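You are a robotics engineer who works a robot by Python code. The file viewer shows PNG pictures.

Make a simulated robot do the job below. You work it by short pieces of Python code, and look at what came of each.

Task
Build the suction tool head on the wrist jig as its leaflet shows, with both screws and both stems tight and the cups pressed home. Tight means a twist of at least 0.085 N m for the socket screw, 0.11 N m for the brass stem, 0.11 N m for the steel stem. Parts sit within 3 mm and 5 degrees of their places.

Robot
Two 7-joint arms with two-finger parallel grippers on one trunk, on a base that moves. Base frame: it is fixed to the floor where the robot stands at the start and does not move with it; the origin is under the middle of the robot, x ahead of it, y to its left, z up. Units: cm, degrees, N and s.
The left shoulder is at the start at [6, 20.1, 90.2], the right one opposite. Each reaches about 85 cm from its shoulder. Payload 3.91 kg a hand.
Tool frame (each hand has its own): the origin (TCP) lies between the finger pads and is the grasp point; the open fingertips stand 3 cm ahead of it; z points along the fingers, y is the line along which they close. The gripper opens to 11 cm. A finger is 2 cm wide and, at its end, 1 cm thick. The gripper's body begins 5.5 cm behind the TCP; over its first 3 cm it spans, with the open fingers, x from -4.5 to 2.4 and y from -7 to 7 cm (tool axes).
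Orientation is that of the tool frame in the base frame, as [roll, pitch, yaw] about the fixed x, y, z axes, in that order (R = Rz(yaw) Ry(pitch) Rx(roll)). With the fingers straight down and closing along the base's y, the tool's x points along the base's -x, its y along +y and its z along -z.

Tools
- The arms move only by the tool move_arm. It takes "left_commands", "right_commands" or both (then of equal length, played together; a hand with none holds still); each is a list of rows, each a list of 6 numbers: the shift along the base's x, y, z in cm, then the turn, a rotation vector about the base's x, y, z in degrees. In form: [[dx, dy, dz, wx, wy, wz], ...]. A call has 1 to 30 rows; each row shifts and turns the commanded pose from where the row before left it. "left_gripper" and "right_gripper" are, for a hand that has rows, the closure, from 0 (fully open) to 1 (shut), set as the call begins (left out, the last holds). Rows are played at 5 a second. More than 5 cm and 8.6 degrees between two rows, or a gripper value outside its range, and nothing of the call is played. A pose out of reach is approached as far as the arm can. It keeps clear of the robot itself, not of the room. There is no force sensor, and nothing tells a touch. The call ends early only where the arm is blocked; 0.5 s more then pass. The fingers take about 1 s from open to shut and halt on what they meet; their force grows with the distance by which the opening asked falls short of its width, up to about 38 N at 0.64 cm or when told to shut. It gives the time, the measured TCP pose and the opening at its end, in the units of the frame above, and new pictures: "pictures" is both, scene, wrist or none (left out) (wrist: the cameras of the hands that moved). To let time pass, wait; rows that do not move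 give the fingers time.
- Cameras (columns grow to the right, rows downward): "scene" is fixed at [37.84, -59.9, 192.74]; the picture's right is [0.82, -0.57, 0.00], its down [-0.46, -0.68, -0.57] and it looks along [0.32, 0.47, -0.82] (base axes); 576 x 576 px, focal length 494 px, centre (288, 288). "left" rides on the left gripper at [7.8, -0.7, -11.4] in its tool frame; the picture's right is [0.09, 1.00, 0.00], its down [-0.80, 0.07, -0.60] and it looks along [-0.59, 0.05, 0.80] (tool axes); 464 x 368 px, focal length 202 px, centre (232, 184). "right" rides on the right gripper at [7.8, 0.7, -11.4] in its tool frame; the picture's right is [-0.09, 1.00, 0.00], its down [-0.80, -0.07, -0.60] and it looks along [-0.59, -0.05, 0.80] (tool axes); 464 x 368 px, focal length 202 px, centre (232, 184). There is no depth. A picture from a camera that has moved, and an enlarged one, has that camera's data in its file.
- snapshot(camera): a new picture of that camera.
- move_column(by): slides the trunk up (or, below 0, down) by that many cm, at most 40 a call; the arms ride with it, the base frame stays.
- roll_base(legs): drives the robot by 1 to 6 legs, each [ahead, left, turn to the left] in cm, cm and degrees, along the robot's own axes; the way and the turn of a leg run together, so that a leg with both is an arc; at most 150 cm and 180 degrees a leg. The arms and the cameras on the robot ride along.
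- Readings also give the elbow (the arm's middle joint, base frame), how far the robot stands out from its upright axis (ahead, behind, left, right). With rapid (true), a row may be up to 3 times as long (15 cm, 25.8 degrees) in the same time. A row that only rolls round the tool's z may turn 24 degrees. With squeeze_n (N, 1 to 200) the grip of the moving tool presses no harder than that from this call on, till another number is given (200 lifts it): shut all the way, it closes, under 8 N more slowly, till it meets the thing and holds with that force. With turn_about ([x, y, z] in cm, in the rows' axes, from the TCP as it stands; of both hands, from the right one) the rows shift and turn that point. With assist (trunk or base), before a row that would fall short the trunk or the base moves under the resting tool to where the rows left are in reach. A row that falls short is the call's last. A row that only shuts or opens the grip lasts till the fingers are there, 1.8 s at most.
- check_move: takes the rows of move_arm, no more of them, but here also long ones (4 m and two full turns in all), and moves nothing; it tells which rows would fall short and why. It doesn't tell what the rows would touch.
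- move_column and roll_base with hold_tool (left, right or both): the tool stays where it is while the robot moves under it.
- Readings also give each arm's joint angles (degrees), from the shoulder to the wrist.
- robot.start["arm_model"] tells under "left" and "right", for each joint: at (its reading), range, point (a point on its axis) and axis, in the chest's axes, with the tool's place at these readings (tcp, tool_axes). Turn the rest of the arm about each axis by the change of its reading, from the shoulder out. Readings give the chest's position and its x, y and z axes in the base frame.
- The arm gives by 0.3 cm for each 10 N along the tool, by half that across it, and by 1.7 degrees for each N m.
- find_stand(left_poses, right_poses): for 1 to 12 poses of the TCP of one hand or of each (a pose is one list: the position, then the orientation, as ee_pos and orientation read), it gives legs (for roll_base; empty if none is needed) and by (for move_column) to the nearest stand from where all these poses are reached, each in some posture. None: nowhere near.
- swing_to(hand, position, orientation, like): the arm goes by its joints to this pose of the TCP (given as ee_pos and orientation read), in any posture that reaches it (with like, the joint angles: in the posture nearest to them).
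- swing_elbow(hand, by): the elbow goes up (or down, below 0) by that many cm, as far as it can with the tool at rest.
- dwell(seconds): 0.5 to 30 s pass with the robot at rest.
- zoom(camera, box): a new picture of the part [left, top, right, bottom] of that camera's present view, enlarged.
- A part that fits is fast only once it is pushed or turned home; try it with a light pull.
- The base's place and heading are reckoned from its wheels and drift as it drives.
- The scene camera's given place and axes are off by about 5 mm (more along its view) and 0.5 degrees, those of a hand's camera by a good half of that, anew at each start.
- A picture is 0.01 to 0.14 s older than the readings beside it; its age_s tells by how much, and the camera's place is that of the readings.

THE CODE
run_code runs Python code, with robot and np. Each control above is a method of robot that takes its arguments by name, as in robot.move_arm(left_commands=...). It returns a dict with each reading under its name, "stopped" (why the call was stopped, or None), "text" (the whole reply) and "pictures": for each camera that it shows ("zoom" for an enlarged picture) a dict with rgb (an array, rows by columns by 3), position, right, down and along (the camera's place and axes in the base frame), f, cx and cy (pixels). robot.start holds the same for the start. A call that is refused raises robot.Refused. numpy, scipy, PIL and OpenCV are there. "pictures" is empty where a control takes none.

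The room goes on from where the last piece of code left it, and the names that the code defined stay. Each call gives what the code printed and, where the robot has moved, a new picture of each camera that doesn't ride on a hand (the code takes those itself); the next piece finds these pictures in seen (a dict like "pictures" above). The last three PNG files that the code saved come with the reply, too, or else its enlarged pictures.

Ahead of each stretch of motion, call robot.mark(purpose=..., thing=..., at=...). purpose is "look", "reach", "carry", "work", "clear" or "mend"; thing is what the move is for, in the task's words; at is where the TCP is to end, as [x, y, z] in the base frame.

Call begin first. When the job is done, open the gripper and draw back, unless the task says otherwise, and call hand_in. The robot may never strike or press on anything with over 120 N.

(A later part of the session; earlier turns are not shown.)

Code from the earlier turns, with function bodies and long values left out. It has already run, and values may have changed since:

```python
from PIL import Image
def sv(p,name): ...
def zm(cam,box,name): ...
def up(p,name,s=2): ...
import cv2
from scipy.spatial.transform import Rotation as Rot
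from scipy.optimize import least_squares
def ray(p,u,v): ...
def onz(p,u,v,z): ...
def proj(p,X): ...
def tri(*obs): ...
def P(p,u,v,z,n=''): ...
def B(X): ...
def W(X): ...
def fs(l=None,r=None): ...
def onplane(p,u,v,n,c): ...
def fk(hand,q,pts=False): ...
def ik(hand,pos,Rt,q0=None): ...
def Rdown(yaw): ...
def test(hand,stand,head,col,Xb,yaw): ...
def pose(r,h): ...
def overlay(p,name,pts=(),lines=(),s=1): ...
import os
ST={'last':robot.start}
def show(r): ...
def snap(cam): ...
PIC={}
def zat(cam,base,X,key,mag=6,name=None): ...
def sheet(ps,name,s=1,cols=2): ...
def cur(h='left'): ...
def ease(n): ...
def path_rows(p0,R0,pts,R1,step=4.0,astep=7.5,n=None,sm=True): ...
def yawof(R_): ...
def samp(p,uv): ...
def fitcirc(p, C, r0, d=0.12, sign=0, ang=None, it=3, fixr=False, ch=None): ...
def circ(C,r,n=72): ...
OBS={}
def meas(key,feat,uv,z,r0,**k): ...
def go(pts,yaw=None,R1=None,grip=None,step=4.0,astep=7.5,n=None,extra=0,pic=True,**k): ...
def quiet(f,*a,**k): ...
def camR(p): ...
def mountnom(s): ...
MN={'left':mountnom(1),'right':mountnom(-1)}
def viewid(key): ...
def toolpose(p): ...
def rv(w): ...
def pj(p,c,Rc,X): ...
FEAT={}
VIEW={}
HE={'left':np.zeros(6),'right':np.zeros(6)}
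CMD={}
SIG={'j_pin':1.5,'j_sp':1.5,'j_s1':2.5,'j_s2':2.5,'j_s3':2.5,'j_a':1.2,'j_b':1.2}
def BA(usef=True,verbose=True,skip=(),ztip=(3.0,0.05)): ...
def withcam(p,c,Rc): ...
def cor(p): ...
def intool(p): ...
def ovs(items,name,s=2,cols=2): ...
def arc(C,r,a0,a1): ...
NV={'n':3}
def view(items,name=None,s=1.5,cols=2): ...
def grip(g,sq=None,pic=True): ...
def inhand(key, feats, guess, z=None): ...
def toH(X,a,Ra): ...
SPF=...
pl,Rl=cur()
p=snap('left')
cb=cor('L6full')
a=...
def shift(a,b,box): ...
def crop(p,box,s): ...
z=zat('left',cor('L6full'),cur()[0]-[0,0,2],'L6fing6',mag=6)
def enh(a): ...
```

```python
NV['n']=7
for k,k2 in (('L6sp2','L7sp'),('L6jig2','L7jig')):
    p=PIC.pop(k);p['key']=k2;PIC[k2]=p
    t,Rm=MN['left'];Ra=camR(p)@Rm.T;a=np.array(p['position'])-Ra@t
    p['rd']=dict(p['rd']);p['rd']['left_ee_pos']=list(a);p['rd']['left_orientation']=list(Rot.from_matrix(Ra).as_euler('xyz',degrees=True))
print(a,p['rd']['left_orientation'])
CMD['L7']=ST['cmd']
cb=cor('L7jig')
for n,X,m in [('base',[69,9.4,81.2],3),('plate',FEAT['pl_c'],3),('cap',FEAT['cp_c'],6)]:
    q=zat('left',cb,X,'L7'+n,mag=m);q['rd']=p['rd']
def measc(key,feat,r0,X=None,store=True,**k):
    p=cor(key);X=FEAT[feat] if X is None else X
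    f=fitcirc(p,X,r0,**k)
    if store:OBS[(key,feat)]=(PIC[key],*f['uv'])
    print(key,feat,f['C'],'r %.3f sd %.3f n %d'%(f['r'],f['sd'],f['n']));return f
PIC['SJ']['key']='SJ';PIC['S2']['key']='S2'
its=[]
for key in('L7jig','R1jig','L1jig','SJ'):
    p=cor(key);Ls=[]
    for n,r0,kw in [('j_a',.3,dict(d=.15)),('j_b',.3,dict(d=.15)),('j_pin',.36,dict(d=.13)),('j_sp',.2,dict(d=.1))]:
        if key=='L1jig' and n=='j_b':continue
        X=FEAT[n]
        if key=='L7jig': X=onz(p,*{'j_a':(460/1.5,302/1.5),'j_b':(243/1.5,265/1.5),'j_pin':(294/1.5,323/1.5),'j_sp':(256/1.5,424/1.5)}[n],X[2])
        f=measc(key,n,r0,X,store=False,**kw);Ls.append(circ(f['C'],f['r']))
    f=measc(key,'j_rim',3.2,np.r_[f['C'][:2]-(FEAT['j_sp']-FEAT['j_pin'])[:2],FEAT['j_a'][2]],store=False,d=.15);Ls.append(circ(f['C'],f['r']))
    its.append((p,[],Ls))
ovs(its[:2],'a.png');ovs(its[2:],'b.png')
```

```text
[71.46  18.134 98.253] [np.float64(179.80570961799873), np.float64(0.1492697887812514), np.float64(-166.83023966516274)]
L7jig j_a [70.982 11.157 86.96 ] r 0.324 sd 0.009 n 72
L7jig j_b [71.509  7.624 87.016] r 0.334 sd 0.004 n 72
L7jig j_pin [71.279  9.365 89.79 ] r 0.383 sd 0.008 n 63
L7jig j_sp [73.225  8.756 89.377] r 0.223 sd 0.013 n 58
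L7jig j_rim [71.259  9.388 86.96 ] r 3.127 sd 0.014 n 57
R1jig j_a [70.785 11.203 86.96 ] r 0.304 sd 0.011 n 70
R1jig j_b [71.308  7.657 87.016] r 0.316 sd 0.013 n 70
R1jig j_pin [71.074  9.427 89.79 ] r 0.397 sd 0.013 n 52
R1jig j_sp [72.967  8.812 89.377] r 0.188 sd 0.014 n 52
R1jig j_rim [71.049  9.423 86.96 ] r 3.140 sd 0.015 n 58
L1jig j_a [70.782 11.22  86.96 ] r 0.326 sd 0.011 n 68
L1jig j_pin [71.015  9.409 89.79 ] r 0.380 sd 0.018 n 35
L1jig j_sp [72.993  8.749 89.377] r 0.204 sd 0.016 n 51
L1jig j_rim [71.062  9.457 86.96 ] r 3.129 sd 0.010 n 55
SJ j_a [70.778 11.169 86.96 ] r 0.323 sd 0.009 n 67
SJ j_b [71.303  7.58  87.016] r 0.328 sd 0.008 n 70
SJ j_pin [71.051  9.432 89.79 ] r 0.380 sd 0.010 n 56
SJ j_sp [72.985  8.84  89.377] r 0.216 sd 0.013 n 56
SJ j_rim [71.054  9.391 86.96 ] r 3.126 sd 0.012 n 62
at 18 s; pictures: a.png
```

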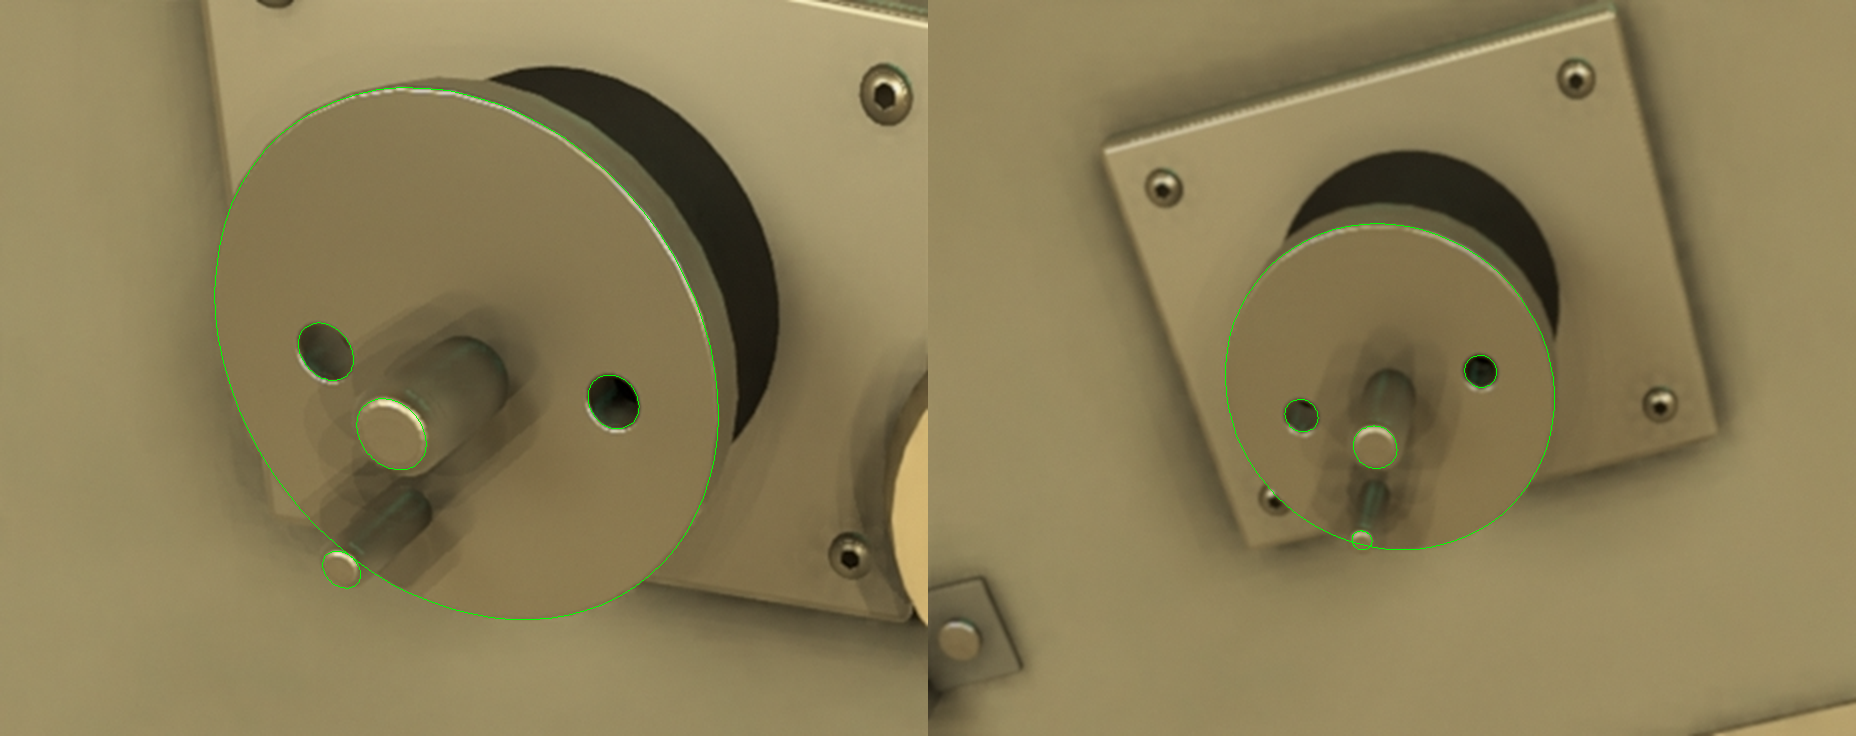

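```python
FEAT['j_rim']=np.array([71.055,9.42,86.96])
for key in('L7jig','R1jig','L1jig','SJ'):
    p=cor(key)
    for n,r0,kw in [('j_a',.32,dict(d=.15)),('j_b',.32,dict(d=.15)),('j_pin',.38,dict(d=.13)),('j_sp',.2,dict(d=.1)),('j_rim',3.13,dict(d=.12))]:
        if key=='L1jig' and n=='j_b':continue
        quiet(measc,key,n,r0,FEAT[n]+([.2,-.03,0] if key=='L7jig' else 0),**kw)
SIG.update(j_a=.8,j_b=.8,j_rim=.7)
OBS[('L7jig','j_s1')]=(PIC['L7jig'],884/2,96/2);OBS[('L7jig','j_s2')]=(PIC['L7jig'],849/2,558/2)
for n,r0 in zip(('pl_w','pl_b','pl_c','pl_a','pl_n','pl_p'),(.4,.32,.51,.32,.3,.32)): measc('L7plate',n,r0,FEAT[n]+[.2,0,0],sign=1,ch=(-.5,-.5,1.5),d=.2)
for n,r0 in zip(('cp_c','cp_a','cp_b','cp_p'),(.51,.31,.31,.31)): measc('L7cap',n,r0,FEAT[n]+[.2,0,0],sign=1,ch=(1,-1,0),d=.2)
BA(ztip=(2.9,0.1))
# part model
c=FEAT['sp_c'];u=FEAT['sp_b']-FEAT['sp_a'];ang=np.arctan2(u[1],u[0])-np.pi/2;Rz=Rot.from_euler('z',ang).as_matrix()
for n in SPF:print(n,Rz.T@(FEAT[n]-c))
```

```text
numpy/_core/fromnumeric.py:3860: RuntimeWarning: Mean of empty slice.
  return _methods._mean(a, axis=axis, dtype=dtype,
numpy/_core/_methods.py:144: RuntimeWarning: invalid value encountered in scalar divide
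  ret = ret.dtype.type(ret / rcount)
L7plate pl_w [72.429 31.439 81.748] r 0.400 sd nan n 0
L7plate pl_b [71.746 36.392 81.747] r 0.320 sd nan n 0
L7plate pl_c [71.5   38.171 81.744] r 0.510 sd nan n 0
L7plate pl_a [71.258 39.953 81.742] r 0.320 sd nan n 0
L7plate pl_n [70.518 45.293 81.733] r 0.300 sd nan n 0
L7plate pl_p [73.408 37.525 81.75 ] r 0.320 sd nan n 0
L7cap cp_c [82.315 56.855 80.746] r 0.510 sd nan n 0
L7cap cp_a [80.925 55.716 80.749] r 0.310 sd nan n 0
L7cap cp_b [83.71  58.    80.747] r 0.310 sd nan n 0
L7cap cp_p [82.755 54.887 80.765] r 0.310 sd nan n 0
cost 10.5 HE [-0.307 -0.079  0.484 -0.1   -0.185 -0.419] sd [0.03  0.065 0.182 0.084 0.077 0.079]
mount [  7.55   -0.966 -10.934] fing [0.963 2.872 0.054] [0.021 0.097 0.053] R [-0.224  0.252  0.684 -0.197 -0.018  0.197]
L1 [ 0.039  0.015  0.007 -0.022 -0.039  0.004]
L2 [-0.028 -0.01   0.042 -0.018  0.038  0.055]
L3 [-0.008 -0.01  -0.032  0.014 -0.024 -0.035]
L4 [ 0.019  0.007 -0.001  0.002 -0.001 -0.001]
L7 [-0.034  0.007 -0.012  0.005  0.012  0.005]
R1 [ 0.012 -0.009 -0.001  0.009 -0.01  -0.009]
S [ 0.569  0.769 -0.583 -0.153 -0.168 -0.221]
cp_a [80.79  55.702 80.768] [0.067 0.051 0.152]
cp_b [83.567 57.99  80.77 ] [0.066 0.057 0.156]
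cp_c [82.176 56.842 80.768] [0.067 0.056 0.156]
cp_p [82.621 54.877 80.788] [0.067 0.055 0.156]
j_a [70.969 11.174 86.972] [0.097 0.069 0.163]
j_b [71.522  7.624 86.976] [0.102 0.075 0.169]
j_pin [71.223  9.412 89.877] [0.1   0.076 0.17 ]
j_rim [71.253  9.4   86.959] [0.098 0.071 0.163]
j_s1 [67.232 13.199 81.185] [0.108 0.083 0.192]
j_s2 [73.933 14.235 81.115] [0.113 0.095 0.227]
j_s3 [68.594  4.507 81.169] [0.138 0.116 0.264]
j_sp [73.157  8.808 89.484] [0.1   0.077 0.17 ]
pl_a [71.168 39.918 81.767] [0.081 0.051 0.152]
pl_b [71.665 36.36  81.776] [0.082 0.051 0.153]
pl_c [71.414 38.137 81.771] [0.081 0.051 0.152]
pl_n [70.414 45.253 81.752] [0.08  0.051 0.151]
pl_p [73.322 37.497 81.779] [0.08  0.05  0.153]
pl_w [72.36  31.412 81.783] [0.083 0.052 0.155]
sp_a [84.913 77.316 81.538] [0.064 0.062 0.161]
sp_b [88.148 78.889 81.547] [0.064 0.063 0.164]
sp_c [86.531 78.102 81.545] [0.064 0.063 0.162]
sp_p [86.508 76.093 81.549] [0.063 0.061 0.16 ]
sp_rim [86.534 78.103 81.535] [0.064 0.063 0.162]
rms 0.18105556504249992 fing [ 0.1 -0.4  0.   0.1 -0.3 -0.2 -0.5  0.  -0.3  0.2  0.2 -0.5  0.2  0.1 -0.   0.5]
[]
sp_c [0. 0. 0.]
sp_a [-0.001 -1.798 -0.007]
sp_b [-0.001  1.798  0.002]
sp_p [ 1.797 -0.899  0.003]
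sp_rim [ 0.     0.003 -0.01 ]
at 18 s; pictures: none, as the robot has not moved
```

```python
for k in [k for k in OBS if k[0] in('L7plate','L7cap')]: del OBS[k]
cb=withcam(PIC['L6full'],*VIEW['L7'][:2])
for n,X,m in [('base',[69,9.4,81.2],3),('plate',FEAT['pl_c'],3),('cap',FEAT['cp_c'],6)]:
    q=zat('left',cb,X,'L7'+n,mag=m);q['rd']=PIC['L7jig']['rd']
for n,r0 in zip(('pl_w','pl_b','pl_c','pl_a','pl_n','pl_p'),(.4,.32,.51,.32,.3,.32)): measc('L7plate',n,r0,sign=1,ch=(-.5,-.5,1.5),d=.2)
for n,r0 in zip(('cp_c','cp_a','cp_b','cp_p'),(.51,.31,.31,.31)): measc('L7cap',n,r0,sign=1,ch=(1,-1,0),d=.25)
MOD={'c':np.array([0,0,0.]),'a':np.array([0,-1.8,0.]),'b':np.array([0,1.8,0.]),'p':np.array([1.8,-.9,0.])}
def xform(p,c,Rp):   # camera expressed in a part's frame
    return withcam(p,Rp.T@(np.array(p['position'])-c),Rp.T@camR(p))
def fitpart(ps,c,Rp,circles,it=3,tilt=True,verbose=True,d=.15):
    # circles: list of (centre in part frame, radius, kwargs, radius sigma)
    c=np.array(c,float);rad=np.array([x[1] for x in circles],float)
    for k in range(it):
        data=[]
        for p in ps:
            q=xform(p,c,Rp)
            for i,(C,r0,kw,sg) in enumerate(circles):
                kw=dict(kw);kw.setdefault('d',d if k==0 else .08)
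                f=fitcirc(q,C,r0,**kw)
                E=f['E'];E=E[np.abs(np.linalg.norm(E[:,:2]-f['C'][:2],axis=1)-f['r'])<.03]
                if len(E)<12:continue
                uv=proj(q,E);D=np.array([ray(p,*x)[1] for x in uv]);data.append((np.array(p['position']),D,i))
        def res(x):
            R2=rv(x[3:6])@Rp;c2=c+x[:3];out=[]
            for o,D,i in data:
                o2=R2.T@(o-c2);D2=D@R2;C=circles[i][0];E=o2+D2*((C[2]-o2[2])/D2[:,2])[:,None]
                out.append((np.linalg.norm(E[:,:2]-C[:2],axis=1)-x[6+i])/0.01)
            out.append([(x[6+i]-circles[i][1])/circles[i][3] for i in range(len(circles))])
            if not tilt: out.append(R2[:2,2]*1e4)
            return np.concatenate(out)
        s=least_squares(res,np.r_[np.zeros(6),rad],loss='soft_l1');c=c+s.x[:3];Rp=rv(s.x[3:6])@Rp;rad=s.x[6:]
    if verbose:print('c',c,'rpy',Rot.from_matrix(Rp).as_euler('xyz',degrees=True),'rad',rad,'rms %.2f'%s.fun.std(),'n',len(data))
    return c,Rp
SPC=[(MOD['c'],.533,dict(sign=1),.01),(MOD['a'],.345,dict(sign=1),.01),(MOD['b'],.345,dict(sign=1),.01),(MOD['p'],.345,dict(sign=1),.01),(MOD['c'],2.893,dict(sign=-1),.002)]
BA(ztip=(2.9,0.1),verbose=False);print(HE,{k:FEAT[k] for k in('j_rim','j_pin','j_sp','pl_c','cp_c')},VIEW['L7'][2])
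pts={'c':((1045-696)/1.5,291/1.5,229,188),'a':((965-696)/1.5,273/1.5,250,208),'b':((1122-696)/1.5,309/1.5,209,169),'p':((987-696)/1.5,362/1.5,272,179)}
X={n:tri((cor('L7sp'),a,b),(cor('S2'),c_,d_)) for n,(a,b,c_,d_) in pts.items()};print(X)
Rp=Rot.align_vectors(np.array([X[n][0]-X['c'][0] for n in 'abp']),np.array([MOD[n] for n in 'abp']))[0].as_matrix()
cS,RS=fitpart([cor('L7sp')],X['c'][0],Rp,SPC)
cS,RS=fitpart([cor('L7sp'),cor('S2')],X['c'][0],Rp,SPC);print(RS)
for k in('L4spacer','L5spacer'):
    t,Rm=HE['mount'];F=Rdown(0);fitpart([withcam(PIC[k],F@t,F@Rm)],[0,0,-2],rv([0,0,-4]),SPC)
```

```text
L7plate pl_w [72.339 31.36  81.783] r 0.405 sd 0.013 n 69
L7plate pl_b [71.638 36.294 81.776] r 0.316 sd 0.013 n 62
L7plate pl_c [71.391 38.071 81.771] r 0.507 sd 0.014 n 64
L7plate pl_a [71.148 39.849 81.767] r 0.316 sd 0.013 n 61
L7plate pl_n [70.396 45.182 81.752] r 0.290 sd 0.014 n 65
L7plate pl_p [73.295 37.429 81.779] r 0.311 sd 0.012 n 65
L7cap cp_c [82.104 56.705 80.768] r 0.506 sd 0.016 n 63
L7cap cp_a [80.723 55.559 80.768] r 0.309 sd 0.013 n 65
L7cap cp_b [83.487 57.841 80.77 ] r 0.311 sd 0.010 n 69
L7cap cp_p [82.549 54.725 80.788] r 0.314 sd 0.007 n 69
{'left': array([-0.315, -0.084,  0.44 , -0.132, -0.162, -0.402]), 'right': array([-0.235,  0.266,  0.666, -0.185, -0.013,  0.199]), 'mount': (array([  7.579,  -0.977, -10.967]), array([[ 0.091, -0.799, -0.595],
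       [ 0.996,  0.077,  0.049],
       [ 0.006, -0.597,  0.802]])), 'fing': array([0.966, 2.874, 0.068])} {'j_rim': array([71.247,  9.393, 86.969]), 'j_pin': array([71.217,  9.402, 89.887]), 'j_sp': array([73.152,  8.797, 89.495]), 'pl_c': array([71.405, 38.135, 81.786]), 'cp_c': array([82.167, 56.842, 80.786])} [71.439 18.264 98.344]
{'c': (array([71.861, 17.523, 82.259]), [0.0003322343890580283, 0.0003322343890655827]), 'a': (array([71.964, 15.771, 82.57 ]), [0.008019290960739184, 0.008019290960723399]), 'b': (array([71.798, 19.296, 81.844]), [0.011243951444664339, 0.011243951444682952]), 'p': (array([73.721, 16.756, 82.377]), [0.009061065660812481, 0.00906106566083981])}
c [71.922 17.565 82.085] rpy [-11.538  -0.939   2.758] rad [0.528 0.341 0.342 0.341 2.892] rms 0.74 n 5
c [71.913 17.563 82.112] rpy [-11.519  -1.211   2.768] rad [0.528 0.34  0.339 0.341 2.888] rms 1.12 n 10
[[ 0.999 -0.043 -0.03 ]
 [ 0.048  0.979  0.198]
 [ 0.021 -0.2    0.98 ]]
c [ 0.002 -0.027 -1.96 ] rpy [ 0.201 -0.207 -4.06 ] rad [0.532 0.343 0.345 0.345 2.887] rms 0.68 n 5
c [-0.021 -0.014 -2.037] rpy [ 0.396 -0.095 -4.055] rad [0.532 0.345 0.345 0.344 2.886] rms 0.78 n 5
at 18 s; pictures: 090_zoom.png, 091_zoom.png, 092_zoom.png
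```

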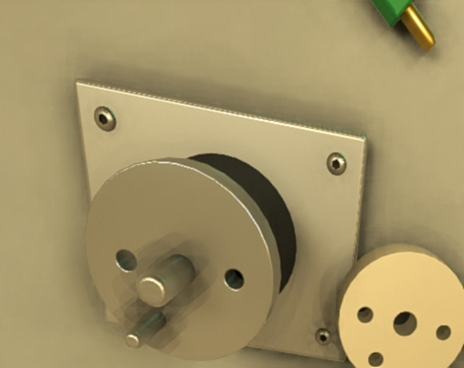

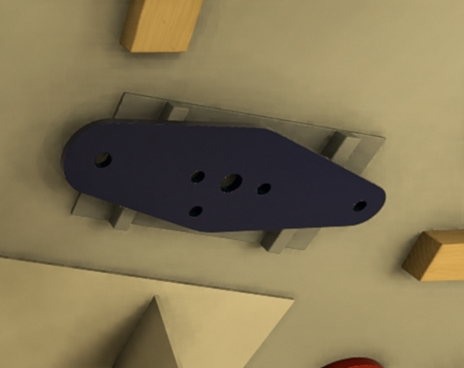

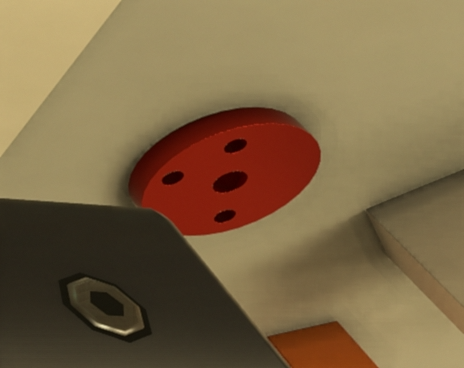

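```python
q=intool('L5spacer')
for uv in[(115.8,123.8),(349.7,143.8)]:print('tip',onz(q,*uv,2.874))
for uv in[(40+180/6,100+940/6),(40+300/6,100+560/6),(310+(1285-720)/6,120+940/6),(310+(1120-720)/6,120+560/6)]:print('edge',onplane(q,*uv,[1,0,0],0.966))
q=intool('L4spacer')
for uv in[((818-696)/1.5,178/1.5),((1272-696)/1.5,219/1.5)]:print('tip L4',onz(q,*uv,2.874))
n=RS[:,2]
Rt=Rot.from_rotvec(np.cross([0,0,1],n)/np.linalg.norm(np.cross([0,0,1],n))*np.arccos(n[2])).as_matrix()
Rg=Rt@Rdown(-81.4);print(Rg,Rot.from_matrix(Rg).as_euler('xyz',degrees=True))
Pg=cS+1.4*n;print(Pg)
p0,R0_=ST['cmd']
rows=path_rows(p0,R0_,[[71.7,19.3,93],Pg+5*n],Rg);print(len(rows),robot.check_move(left_commands=rows+path_rows(Pg+5*n,Rg,[Pg],Rg))['text'])
```

```text
tip [ 0.961 -2.947  2.874]
tip [0.969 2.899 2.874]
edge [ 0.966 -2.99  -2.55 ]
edge [ 0.966 -3.008 -0.432]
edge [ 0.966  2.994 -2.393]
edge [ 0.966  2.924 -0.305]
tip L4 [ 0.963 -3.804  2.874]
tip L4 [0.935 3.769 2.874]
[[-0.146  0.989  0.03 ]
 [ 0.969  0.15  -0.198]
 [-0.201  0.    -0.98 ]] [179.982  11.582  98.598]
[71.871 17.841 83.483]
15 every row is in reach
at 18 s; pictures: scene
```

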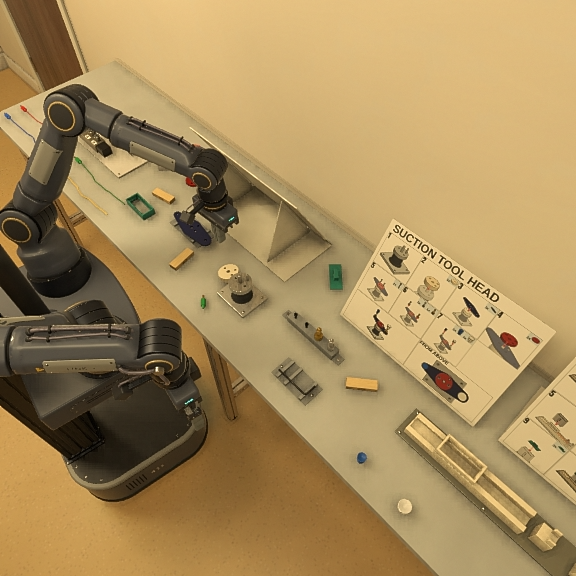

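```python
robot.mark(purpose='mend',thing='spacer',at=[float(x) for x in Pg])
r=go([[71.7,19.3,94],Pg+5*n],R1=Rg,grip=0.32)
v=view([('sp',cS,3),('jig',FEAT['j_rim']+[0,0,1],3)],'a.png')
c1,R1_=fitpart([cor(v+'sp')],cS,RS,SPC,d=.3)
a_,Ra=ST['cmd'];t,Rm=HE['mount'];c2,R2_=fitpart([withcam(PIC[v+'sp'],a_+Ra@t,Ra@Rm)],c1,RS,SPC)
```

```text
t 22.5 stopped None L [71.85, 18.86, 88.31] [-179.8, 11.8, 98.8] w 7.48 q [-16.4, 52.5, 29.0, 89.6, -39.2, 53.0, -18.7] el [59.24, 48.38, 122.16]
  rows 15 err [ 0.131  0.027 -0.072] [-0.248  0.178  0.158]
view L8
c [71.812 17.494 82.125] rpy [-11.252  -1.388   2.867] rad [0.53  0.342 0.34  0.341 2.889] rms 0.73 n 5
c [71.693 17.54  82.146] rpy [-11.136  -1.537   2.742] rad [0.53  0.342 0.34  0.341 2.889] rms 0.72 n 5
at 23 s; pictures: scene, a.png
```

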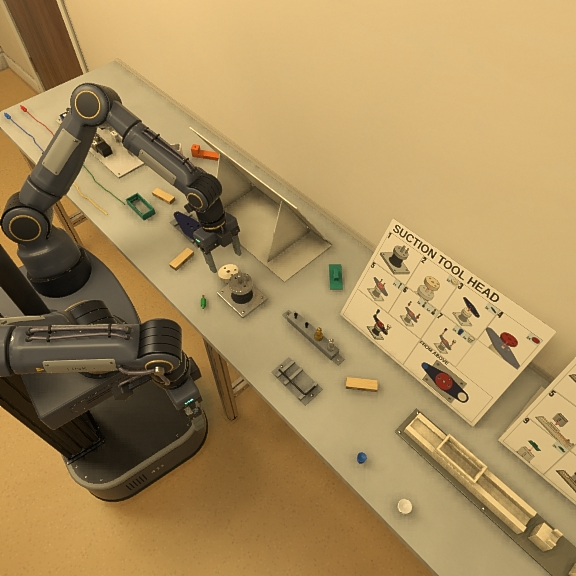

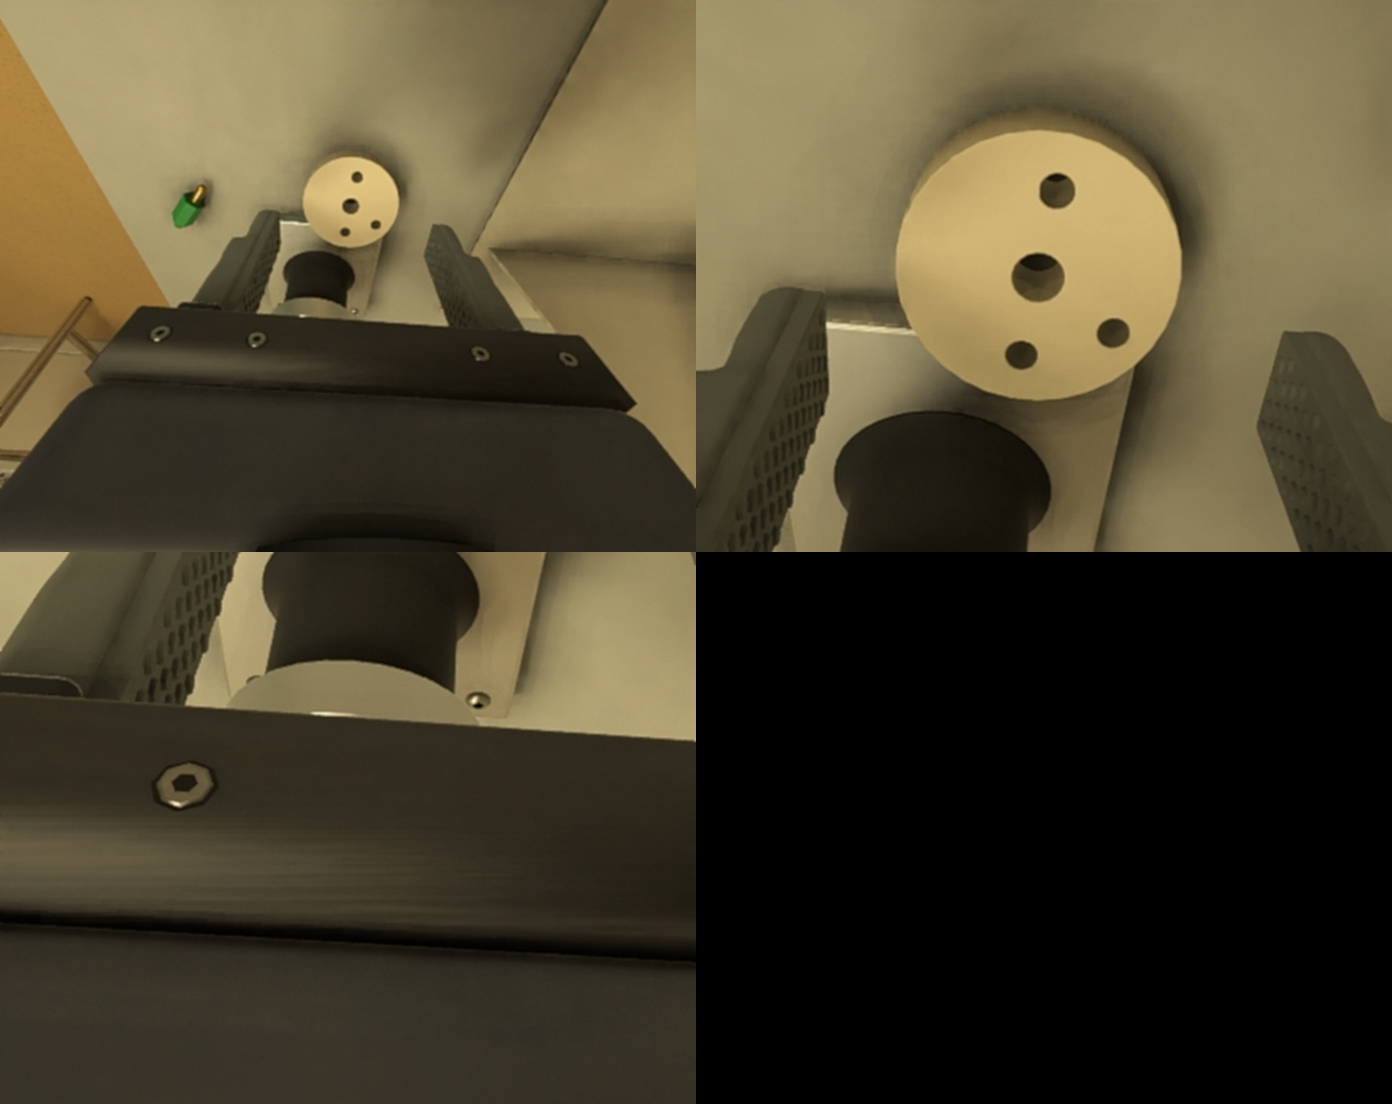

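```python
def hcam(key):
    t,Rm=HE['mount'];F=Rdown(0);return withcam(PIC[key],F@t,F@Rm)
Pg=c2+1.4*n
r=go([Pg],step=2.2)
v=view([('sp',cS,3)])
hc,hR=fitpart([hcam(v+'sp')],[0,0,-1.4],rv([0,0,84]),SPC,d=.25)
r=grip(1.0,12)
v=view([('sp',cS,3)],'a.png')
hc,hR=fitpart([hcam(v+'sp')],hc,hR,SPC,d=.2)
```

```text
t 23.7 stopped None L [71.65, 17.98, 83.51] [-179.7, 11.8, 98.8] w 7.48 q [-17.6, 57.7, 25.7, 90.3, -42.2, 47.0, -16.4] el [60.65, 46.63, 119.92]
  rows 4 err [-0.001  0.162 -0.008] [-0.263  0.275  0.137]
view L9
c [ 0.117  0.125 -1.467] rpy [ 0.149 -0.32  83.92 ] rad [0.534 0.343 0.345 0.345 2.884] rms 0.66 n 5
t 25.5 stopped None L [71.65, 17.96, 83.52] [-179.7, 11.5, 98.8] w 5.73 q [-17.7, 57.7, 25.7, 90.2, -42.1, 47.2, -16.4] el [60.84, 46.73, 120.37]
view L10
c [ 0.079 -0.013 -1.445] rpy [ 0.181 -0.251 84.226] rad [0.535 0.344 0.345 0.345 2.885] rms 0.68 n 5
at 26 s; pictures: scene, a.png
```

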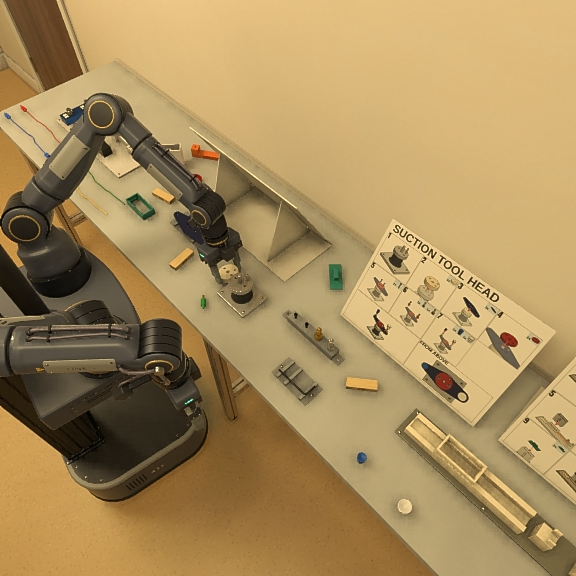

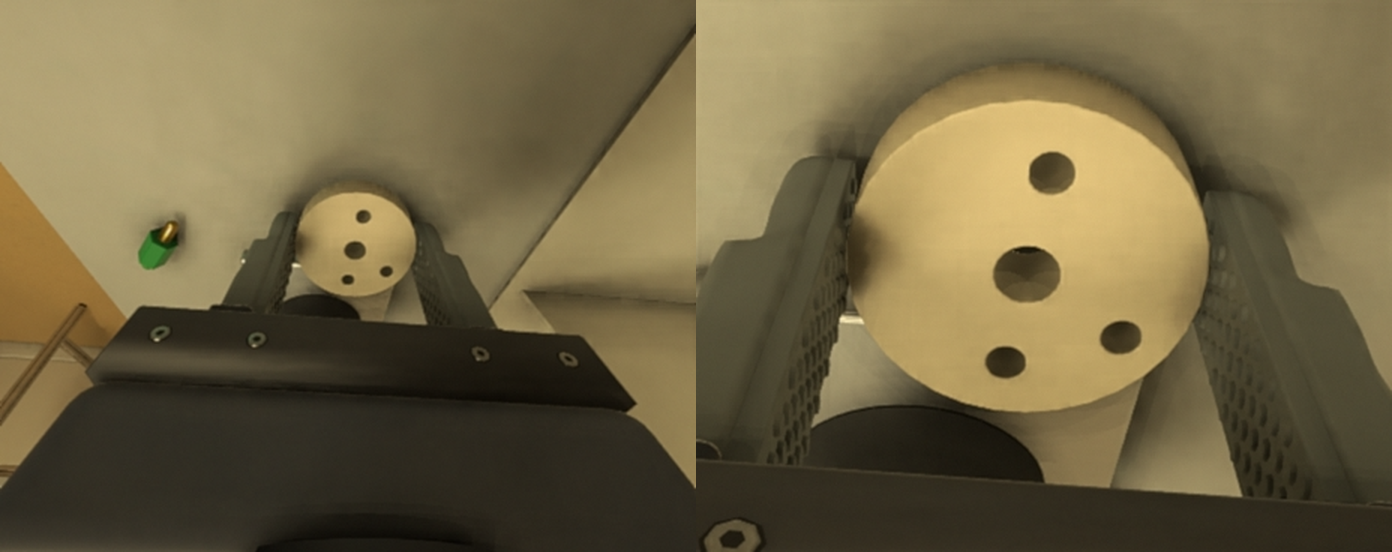

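```python
r=go([Pg+[0,0.6,3.2]],R1=Rot.from_rotvec(Rot.from_matrix(Rt).as_rotvec()*0.55).as_matrix()@Rdown(-79),step=1.5)
v=view([('sp',cur()[0]-[0,.2,1.5],3)],'a.png')
hc,hR=fitpart([hcam(v+'sp')],hc,hR,SPC,d=.2)
r=robot.dwell(seconds=1.5);show(r)
v=view([('sp',cur()[0]-[0,.2,1.5],3)])
hc,hR=fitpart([hcam(v+'sp')],hc,hR,SPC,d=.2)
```

```text
t 26.8 stopped None L [71.7, 18.48, 86.66] [-179.8, 6.2, 101.1] w 5.73 q [-20.8, 55.4, 25.3, 86.6, -39.7, 56.6, -15.1] el [59.77, 45.88, 121.61]
  rows 4 err [ 0.049  0.062 -0.058] [ 0.173 -0.025  0.092]
view L11
c [ 0.082 -0.012 -1.456] rpy [-0.063 -0.296 84.163] rad [0.534 0.342 0.344 0.342 2.884] rms 0.72 n 5
t 28.3 stopped None L [71.68, 18.43, 86.62] [-179.8, 6.3, 101.1] w 5.73 q [-20.8, 55.5, 25.3, 86.6, -39.7, 56.5, -15.1] el [59.77, 45.88, 121.61]
view L12
c [ 0.086 -0.01  -1.462] rpy [-0.094 -0.305 84.176] rad [0.535 0.342 0.344 0.343 2.884] rms 0.72 n 5
at 28 s; pictures: scene, a.png
```

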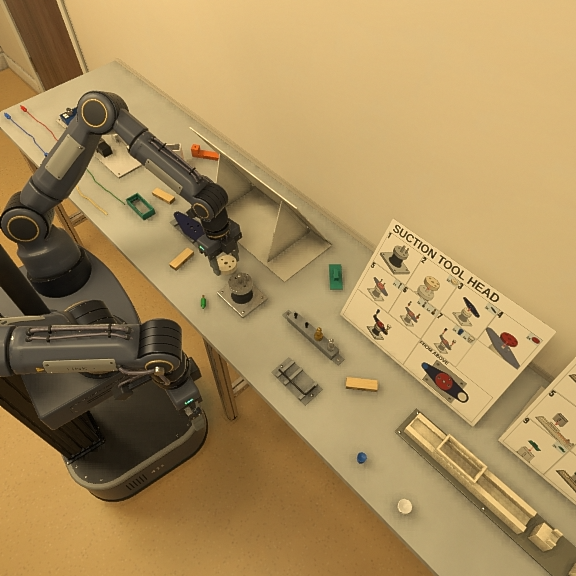

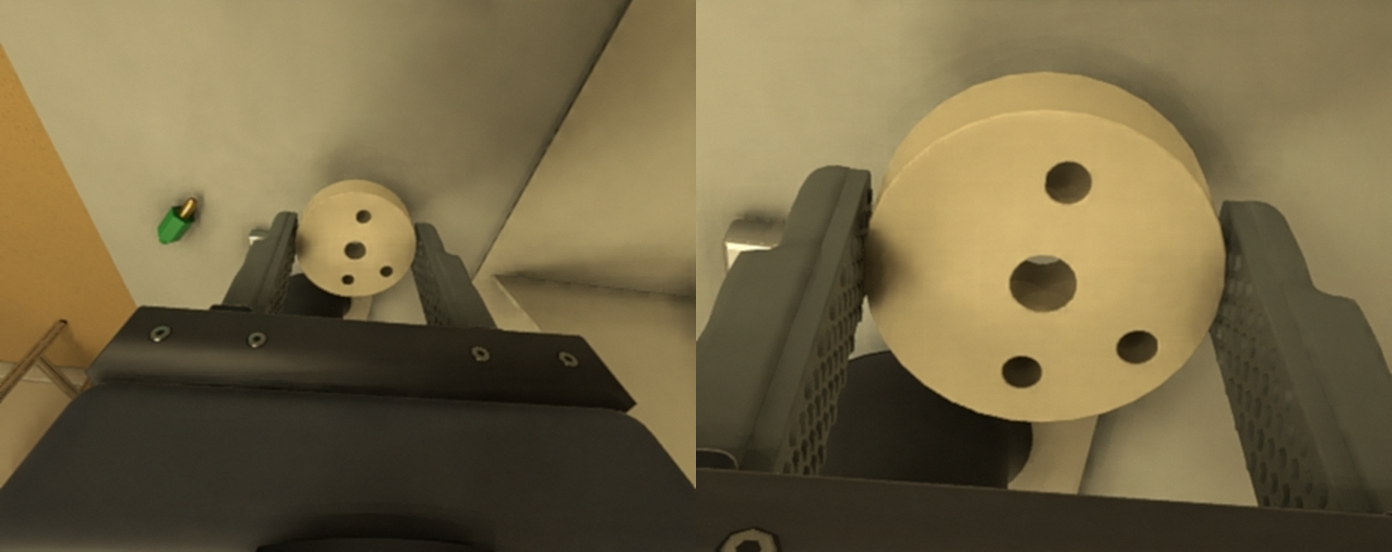

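```python
JC=np.array([71.24,9.395,86.97]);JA=8.9
def tcp_for(target_top,yaw,hc): return np.array(target_top)-Rot.from_euler('z',yaw,degrees=True).as_matrix()@hc
yaw=JA-Rot.from_matrix(hR).as_euler('xyz',degrees=True)[2];print(yaw)
Ph=tcp_for([JC[0],JC[1],89.9+0.6+1.4],yaw,hc);print(Ph)
robot.mark(purpose='carry',thing='spacer',at=[float(Ph[0]),float(Ph[1]),89.95])
r=go([[71.6,18,95],[Ph[0],Ph[1]+2,95],Ph],yaw=yaw,step=3)
v=view([('sp',cur()[0]-[0,0,1.5],3),('jig',JC+[-.6,3,0],4),('base',JC+[-.6,4,-5.8],3)],'a.png')
hc,hR=fitpart([hcam(v+'sp')],hc,hR,SPC,d=.2)
```

```text
-75.27575339193648
[71.228  9.481 93.362]
t 30.2 stopped None L [71.3, 9.53, 93.43] [180.0, -0.2, 104.9] w 5.73 q [-36.0, 63.2, 24.6, 61.6, -35.3, 78.0, -10.9] el [57.84, 37.21, 120.55]
  rows 8 err [0.072 0.049 0.068] [0.193 0.051 0.176]
view L13
c [ 0.071 -0.011 -1.441] rpy [ 0.28  -0.349 84.23 ] rad [0.534 0.341 0.343 0.343 2.883] rms 0.81 n 5
at 30 s; pictures: scene, a.png
```

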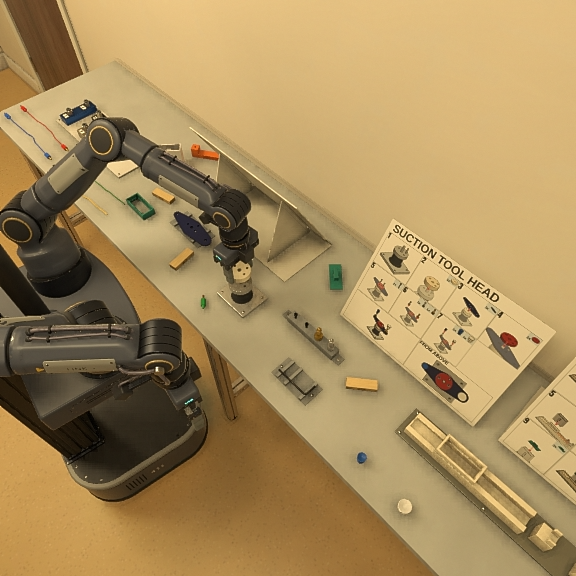

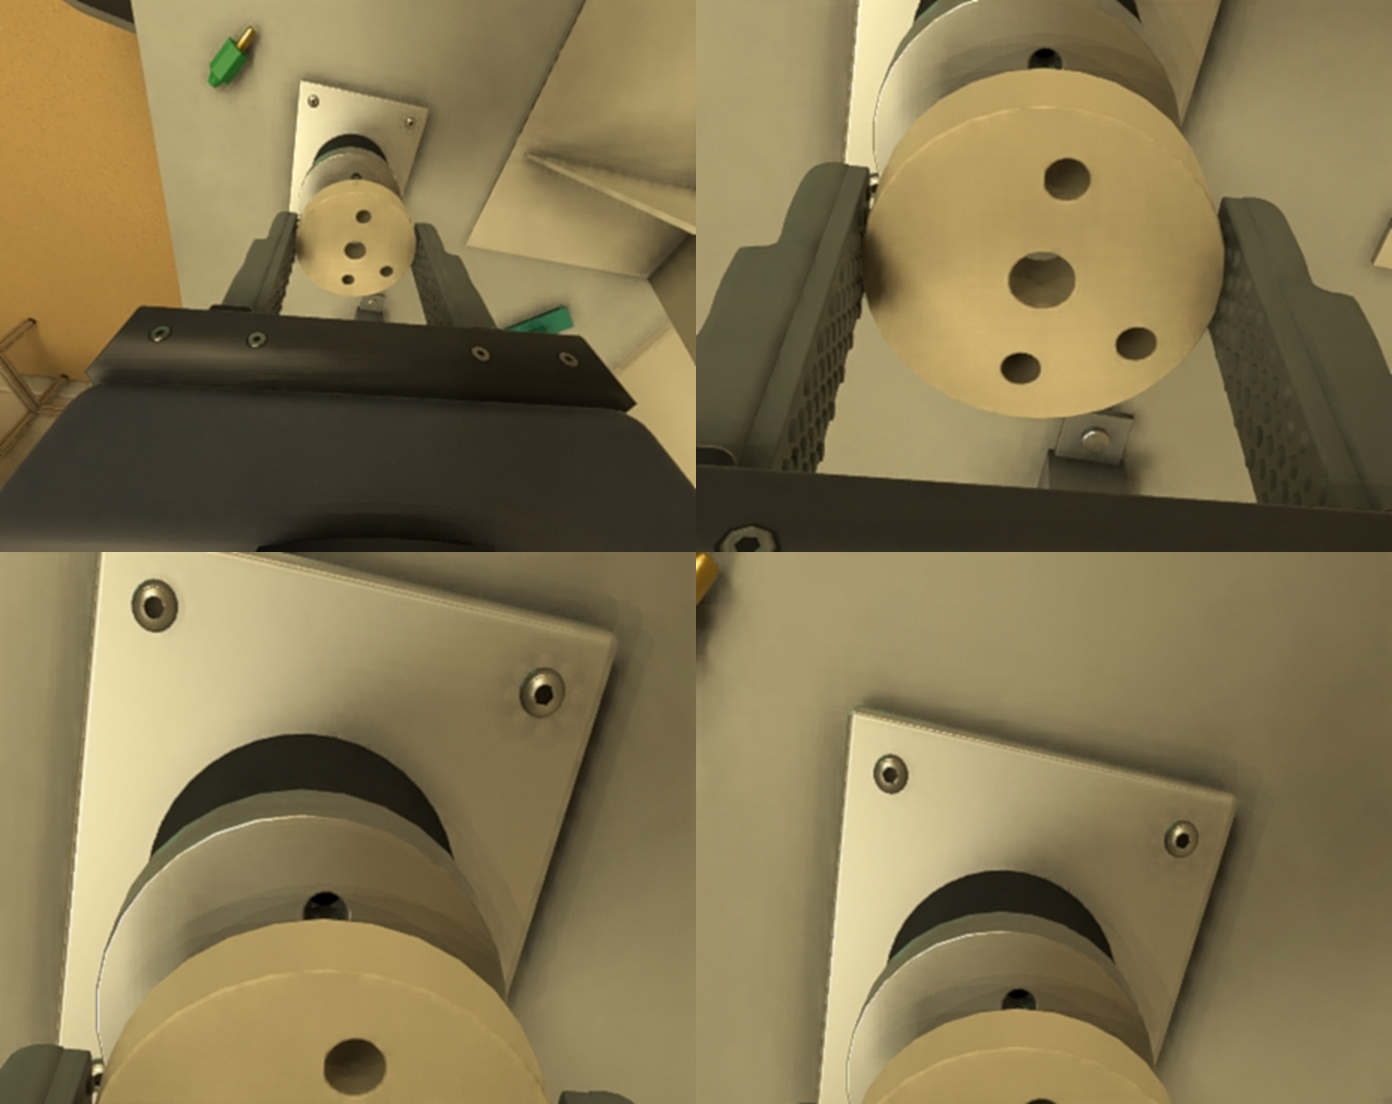

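```python
key=v+'jig'
f1=measc(key,'j_rim',3.13,ang=np.arange(30,190,2),d=.15,fixr=True)
f2=measc(key,'j_a',.325,ang=np.arange(10,190,4),d=.12,fixr=True)
OBS[(key,'j_s1')]=(PIC[key],154/1.5,(607-552)/1.5);OBS[(key,'j_s2')]=(PIC[key],543.5/1.5,(694-552)/1.5)
BA(ztip=(2.9,0.1),verbose=False);print(HE['mount'][0],VIEW[v][2],Rot.from_matrix(VIEW[v][3]@ST['cmd'][1].T).as_rotvec(degrees=True),{k:FEAT[k] for k in('j_rim','j_pin','j_sp','j_a','j_b')})
cw,Rw=fitpart([cor(v+'sp')],[JC[0],JC[1],91.9],rv([0,0,JA]),SPC)
PIC['S3']=zm('scene',[195,235,291,331],'x.png');PIC['S3']['key']='S3';os.remove('x.png')
cs,Rs=fitpart([cor('S3')],cw,Rw,SPC[:4]+[(MOD['c'],2.885,dict(sign=-1,ang=np.arange(200,320,3)),.002)],tilt=False)
print('scene ray at z',onz(cor('S3'),*proj(cor('S3'),cs),cw[2]))
overlay(cor(key),'a.png',[FEAT['j_s1'],FEAT['j_s2']],[circ(FEAT['j_rim'],3.13),circ(FEAT['j_a'],.325),circ(cw-[0,0,1.4],2.89)],2)
overlay(cor('S3'),'b.png',[FEAT['j_s1'],FEAT['j_s3']],[circ(FEAT['j_rim'],3.13),circ(cw,.53),circ(cw,2.89)],2)
```

```text
L13jig j_rim [71.065  9.397 86.969] r 3.130 sd 0.011 n 64
L13jig j_a [70.776 11.164 86.984] r 0.325 sd 0.004 n 45
[  7.607  -0.968 -11.022] [71.351  9.518 93.425] [0.152 0.009 0.117] {'j_rim': array([71.129,  9.404, 86.993]), 'j_pin': array([71.101,  9.41 , 89.914]), 'j_sp': array([73.035,  8.803, 89.52 ]), 'j_a': array([70.845, 11.178, 87.01 ]), 'j_b': array([71.395,  7.624, 87.009])}
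c [71.352  9.479 92.034] rpy [ 0.417 -0.369  8.985] rad [0.534 0.341 0.343 0.343 2.884] rms 0.80 n 5
c [71.255  9.258 92.332] rpy [ 0.002 -0.002  8.888] rad [0.532 0.345 0.339 0.345 2.893] rms 1.44 n 5
scene ray at z [71.353  9.462 92.034]
at 30 s; pictures: a.png, b.png
```

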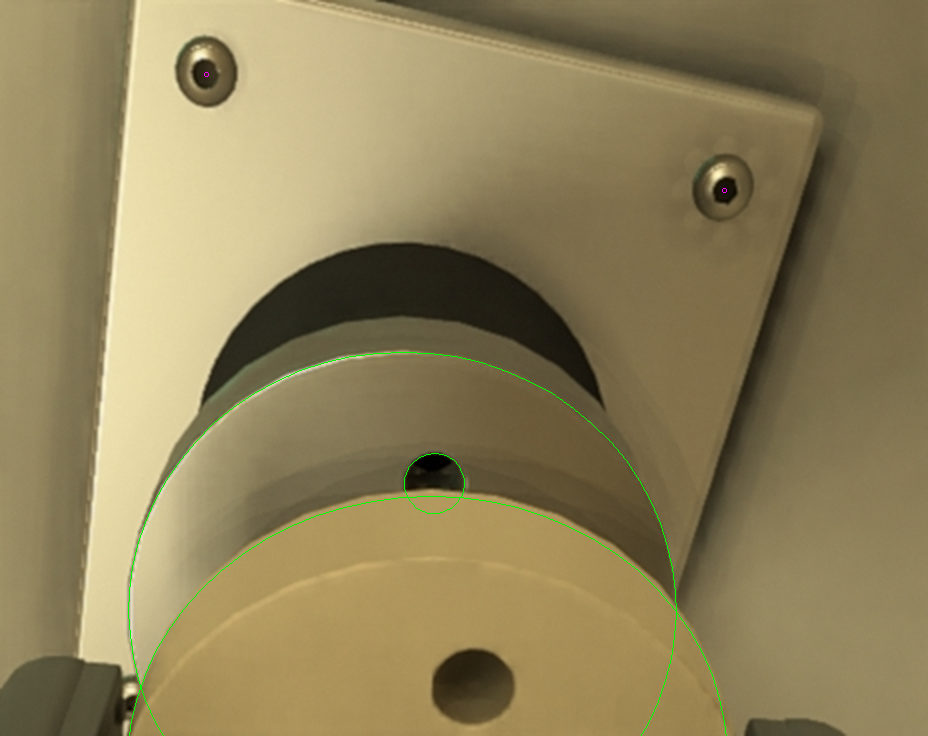

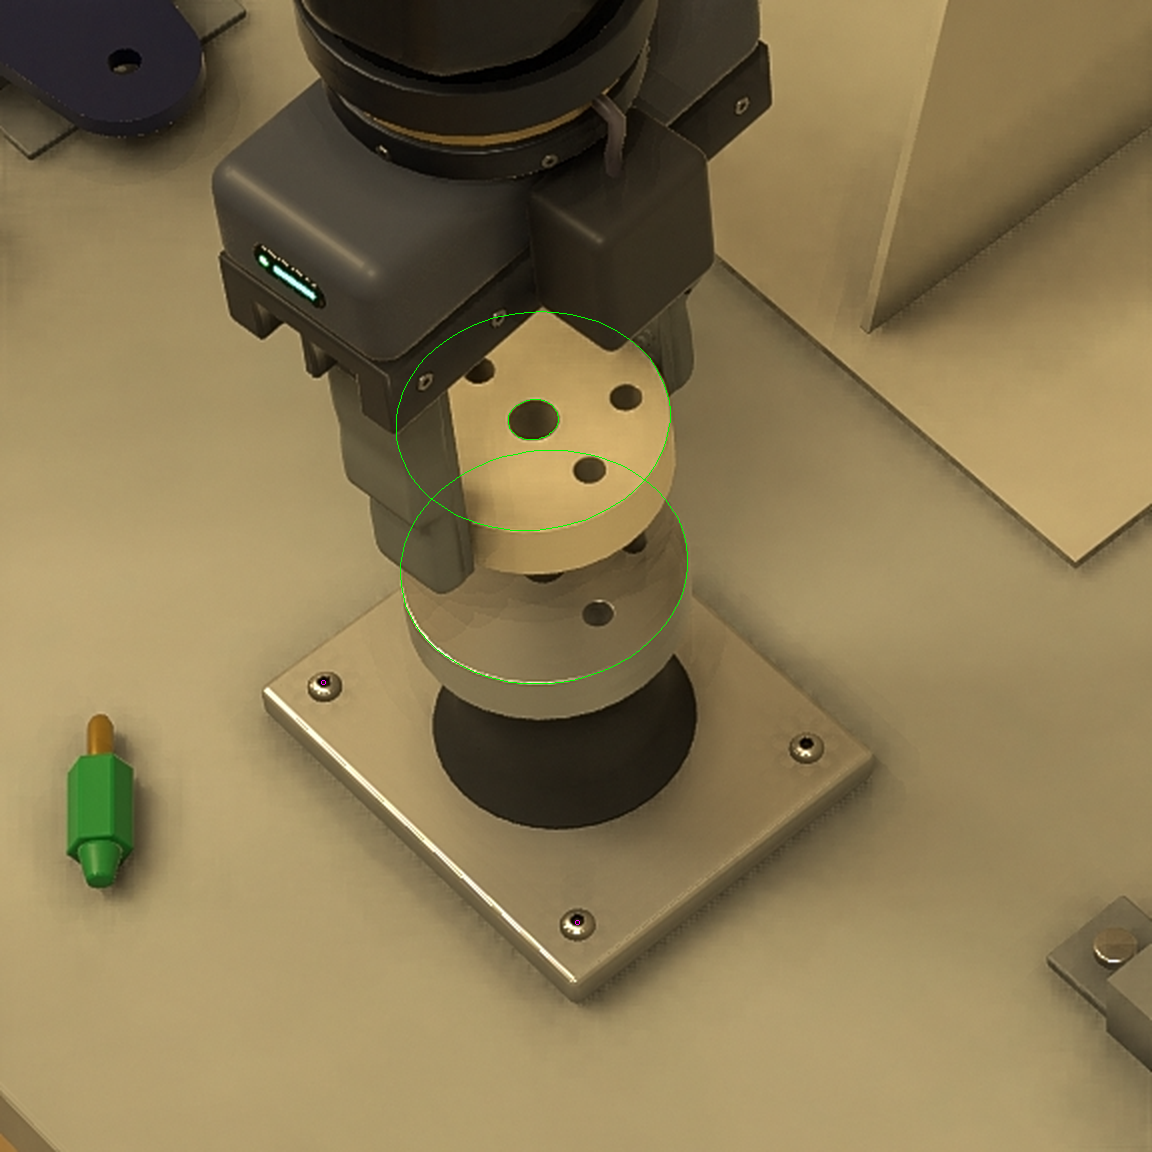

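```python
def rel(d,yaw=None,**k): return go([ST['cmd'][0]+np.array(d,float)],yaw=yaw,**k)
def scz(box,name=None):
    NV['s']=NV.get('s',3)+1;key='S%d'%NV['s'];p=robot.zoom(camera='scene',box=box)['pictures']['zoom'];p['key']=key;PIC[key]=p
    if name:up(p,name)
    return key
def chk_sp(zg):
    v=view([('sp',cur()[0]-[0,0,1.5],3),('jig',JC+[-.6,3,0],4)])
    hc,hR=fitpart([hcam(v+'sp')],ST['hc'],ST['hR'],SPC,d=.2);ST['hc'],ST['hR']=hc,hR
    s=scz([195,235,291,331])
    cw,Rw=fitpart([cor(v+'sp')],cur()[0]+cur()[1]@Rdown(0).T@hc,rv([0,0,JA]),SPC,d=.25)
    f=measc(v+'jig','j_rim',3.13,ang=np.arange(50,160,2),d=.2,fixr=True,store=False)
    print('offset hand cam',cw-f['C'])
    cs,Rs=fitpart([cor(s)],cw,Rw,[SPC[0],SPC[1],SPC[3],(MOD['c'],2.885,dict(sign=-1,ang=np.arange(230,330,3)),.002)],tilt=False,verbose=False,d=.25)
    print('offset scene',onz(cor(s),*proj(cor(s),cs),cw[2])-FEAT['j_rim'])
    sheet([PIC[v+'sp'],PIC[v+'jig'],PIC[s]],'a.png',1.3)
ST['hc'],ST['hR']=hc,hR
r=rel([-0.23,-0.07,-0.4],n=2);chk_sp(0)
```

```text
t 30.9 stopped None L [71.03, 9.56, 93.11] [180.0, -0.2, 104.9] w 5.73 q [-36.0, 63.1, 24.6, 62.5, -35.3, 77.1, -10.4] el [57.84, 37.21, 120.55]
  rows 2 err [0.032 0.149 0.148] [0.193 0.051 0.176]
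view L14
c [ 0.049 -0.009 -1.403] rpy [ 0.12  -0.356 84.123] rad [0.535 0.341 0.344 0.344 2.883] rms 0.79 n 5
c [71.034  9.391 91.621] rpy [ 0.2   -0.333  8.965] rad [0.535 0.341 0.344 0.344 2.883] rms 0.80 n 5
L14jig j_rim [71.075  9.378 86.993] r 3.130 sd 0.010 n 48
offset hand cam [-0.04   0.013  4.628]
offset scene [-0.038  0.061  4.628]
at 31 s; pictures: scene, a.png
```

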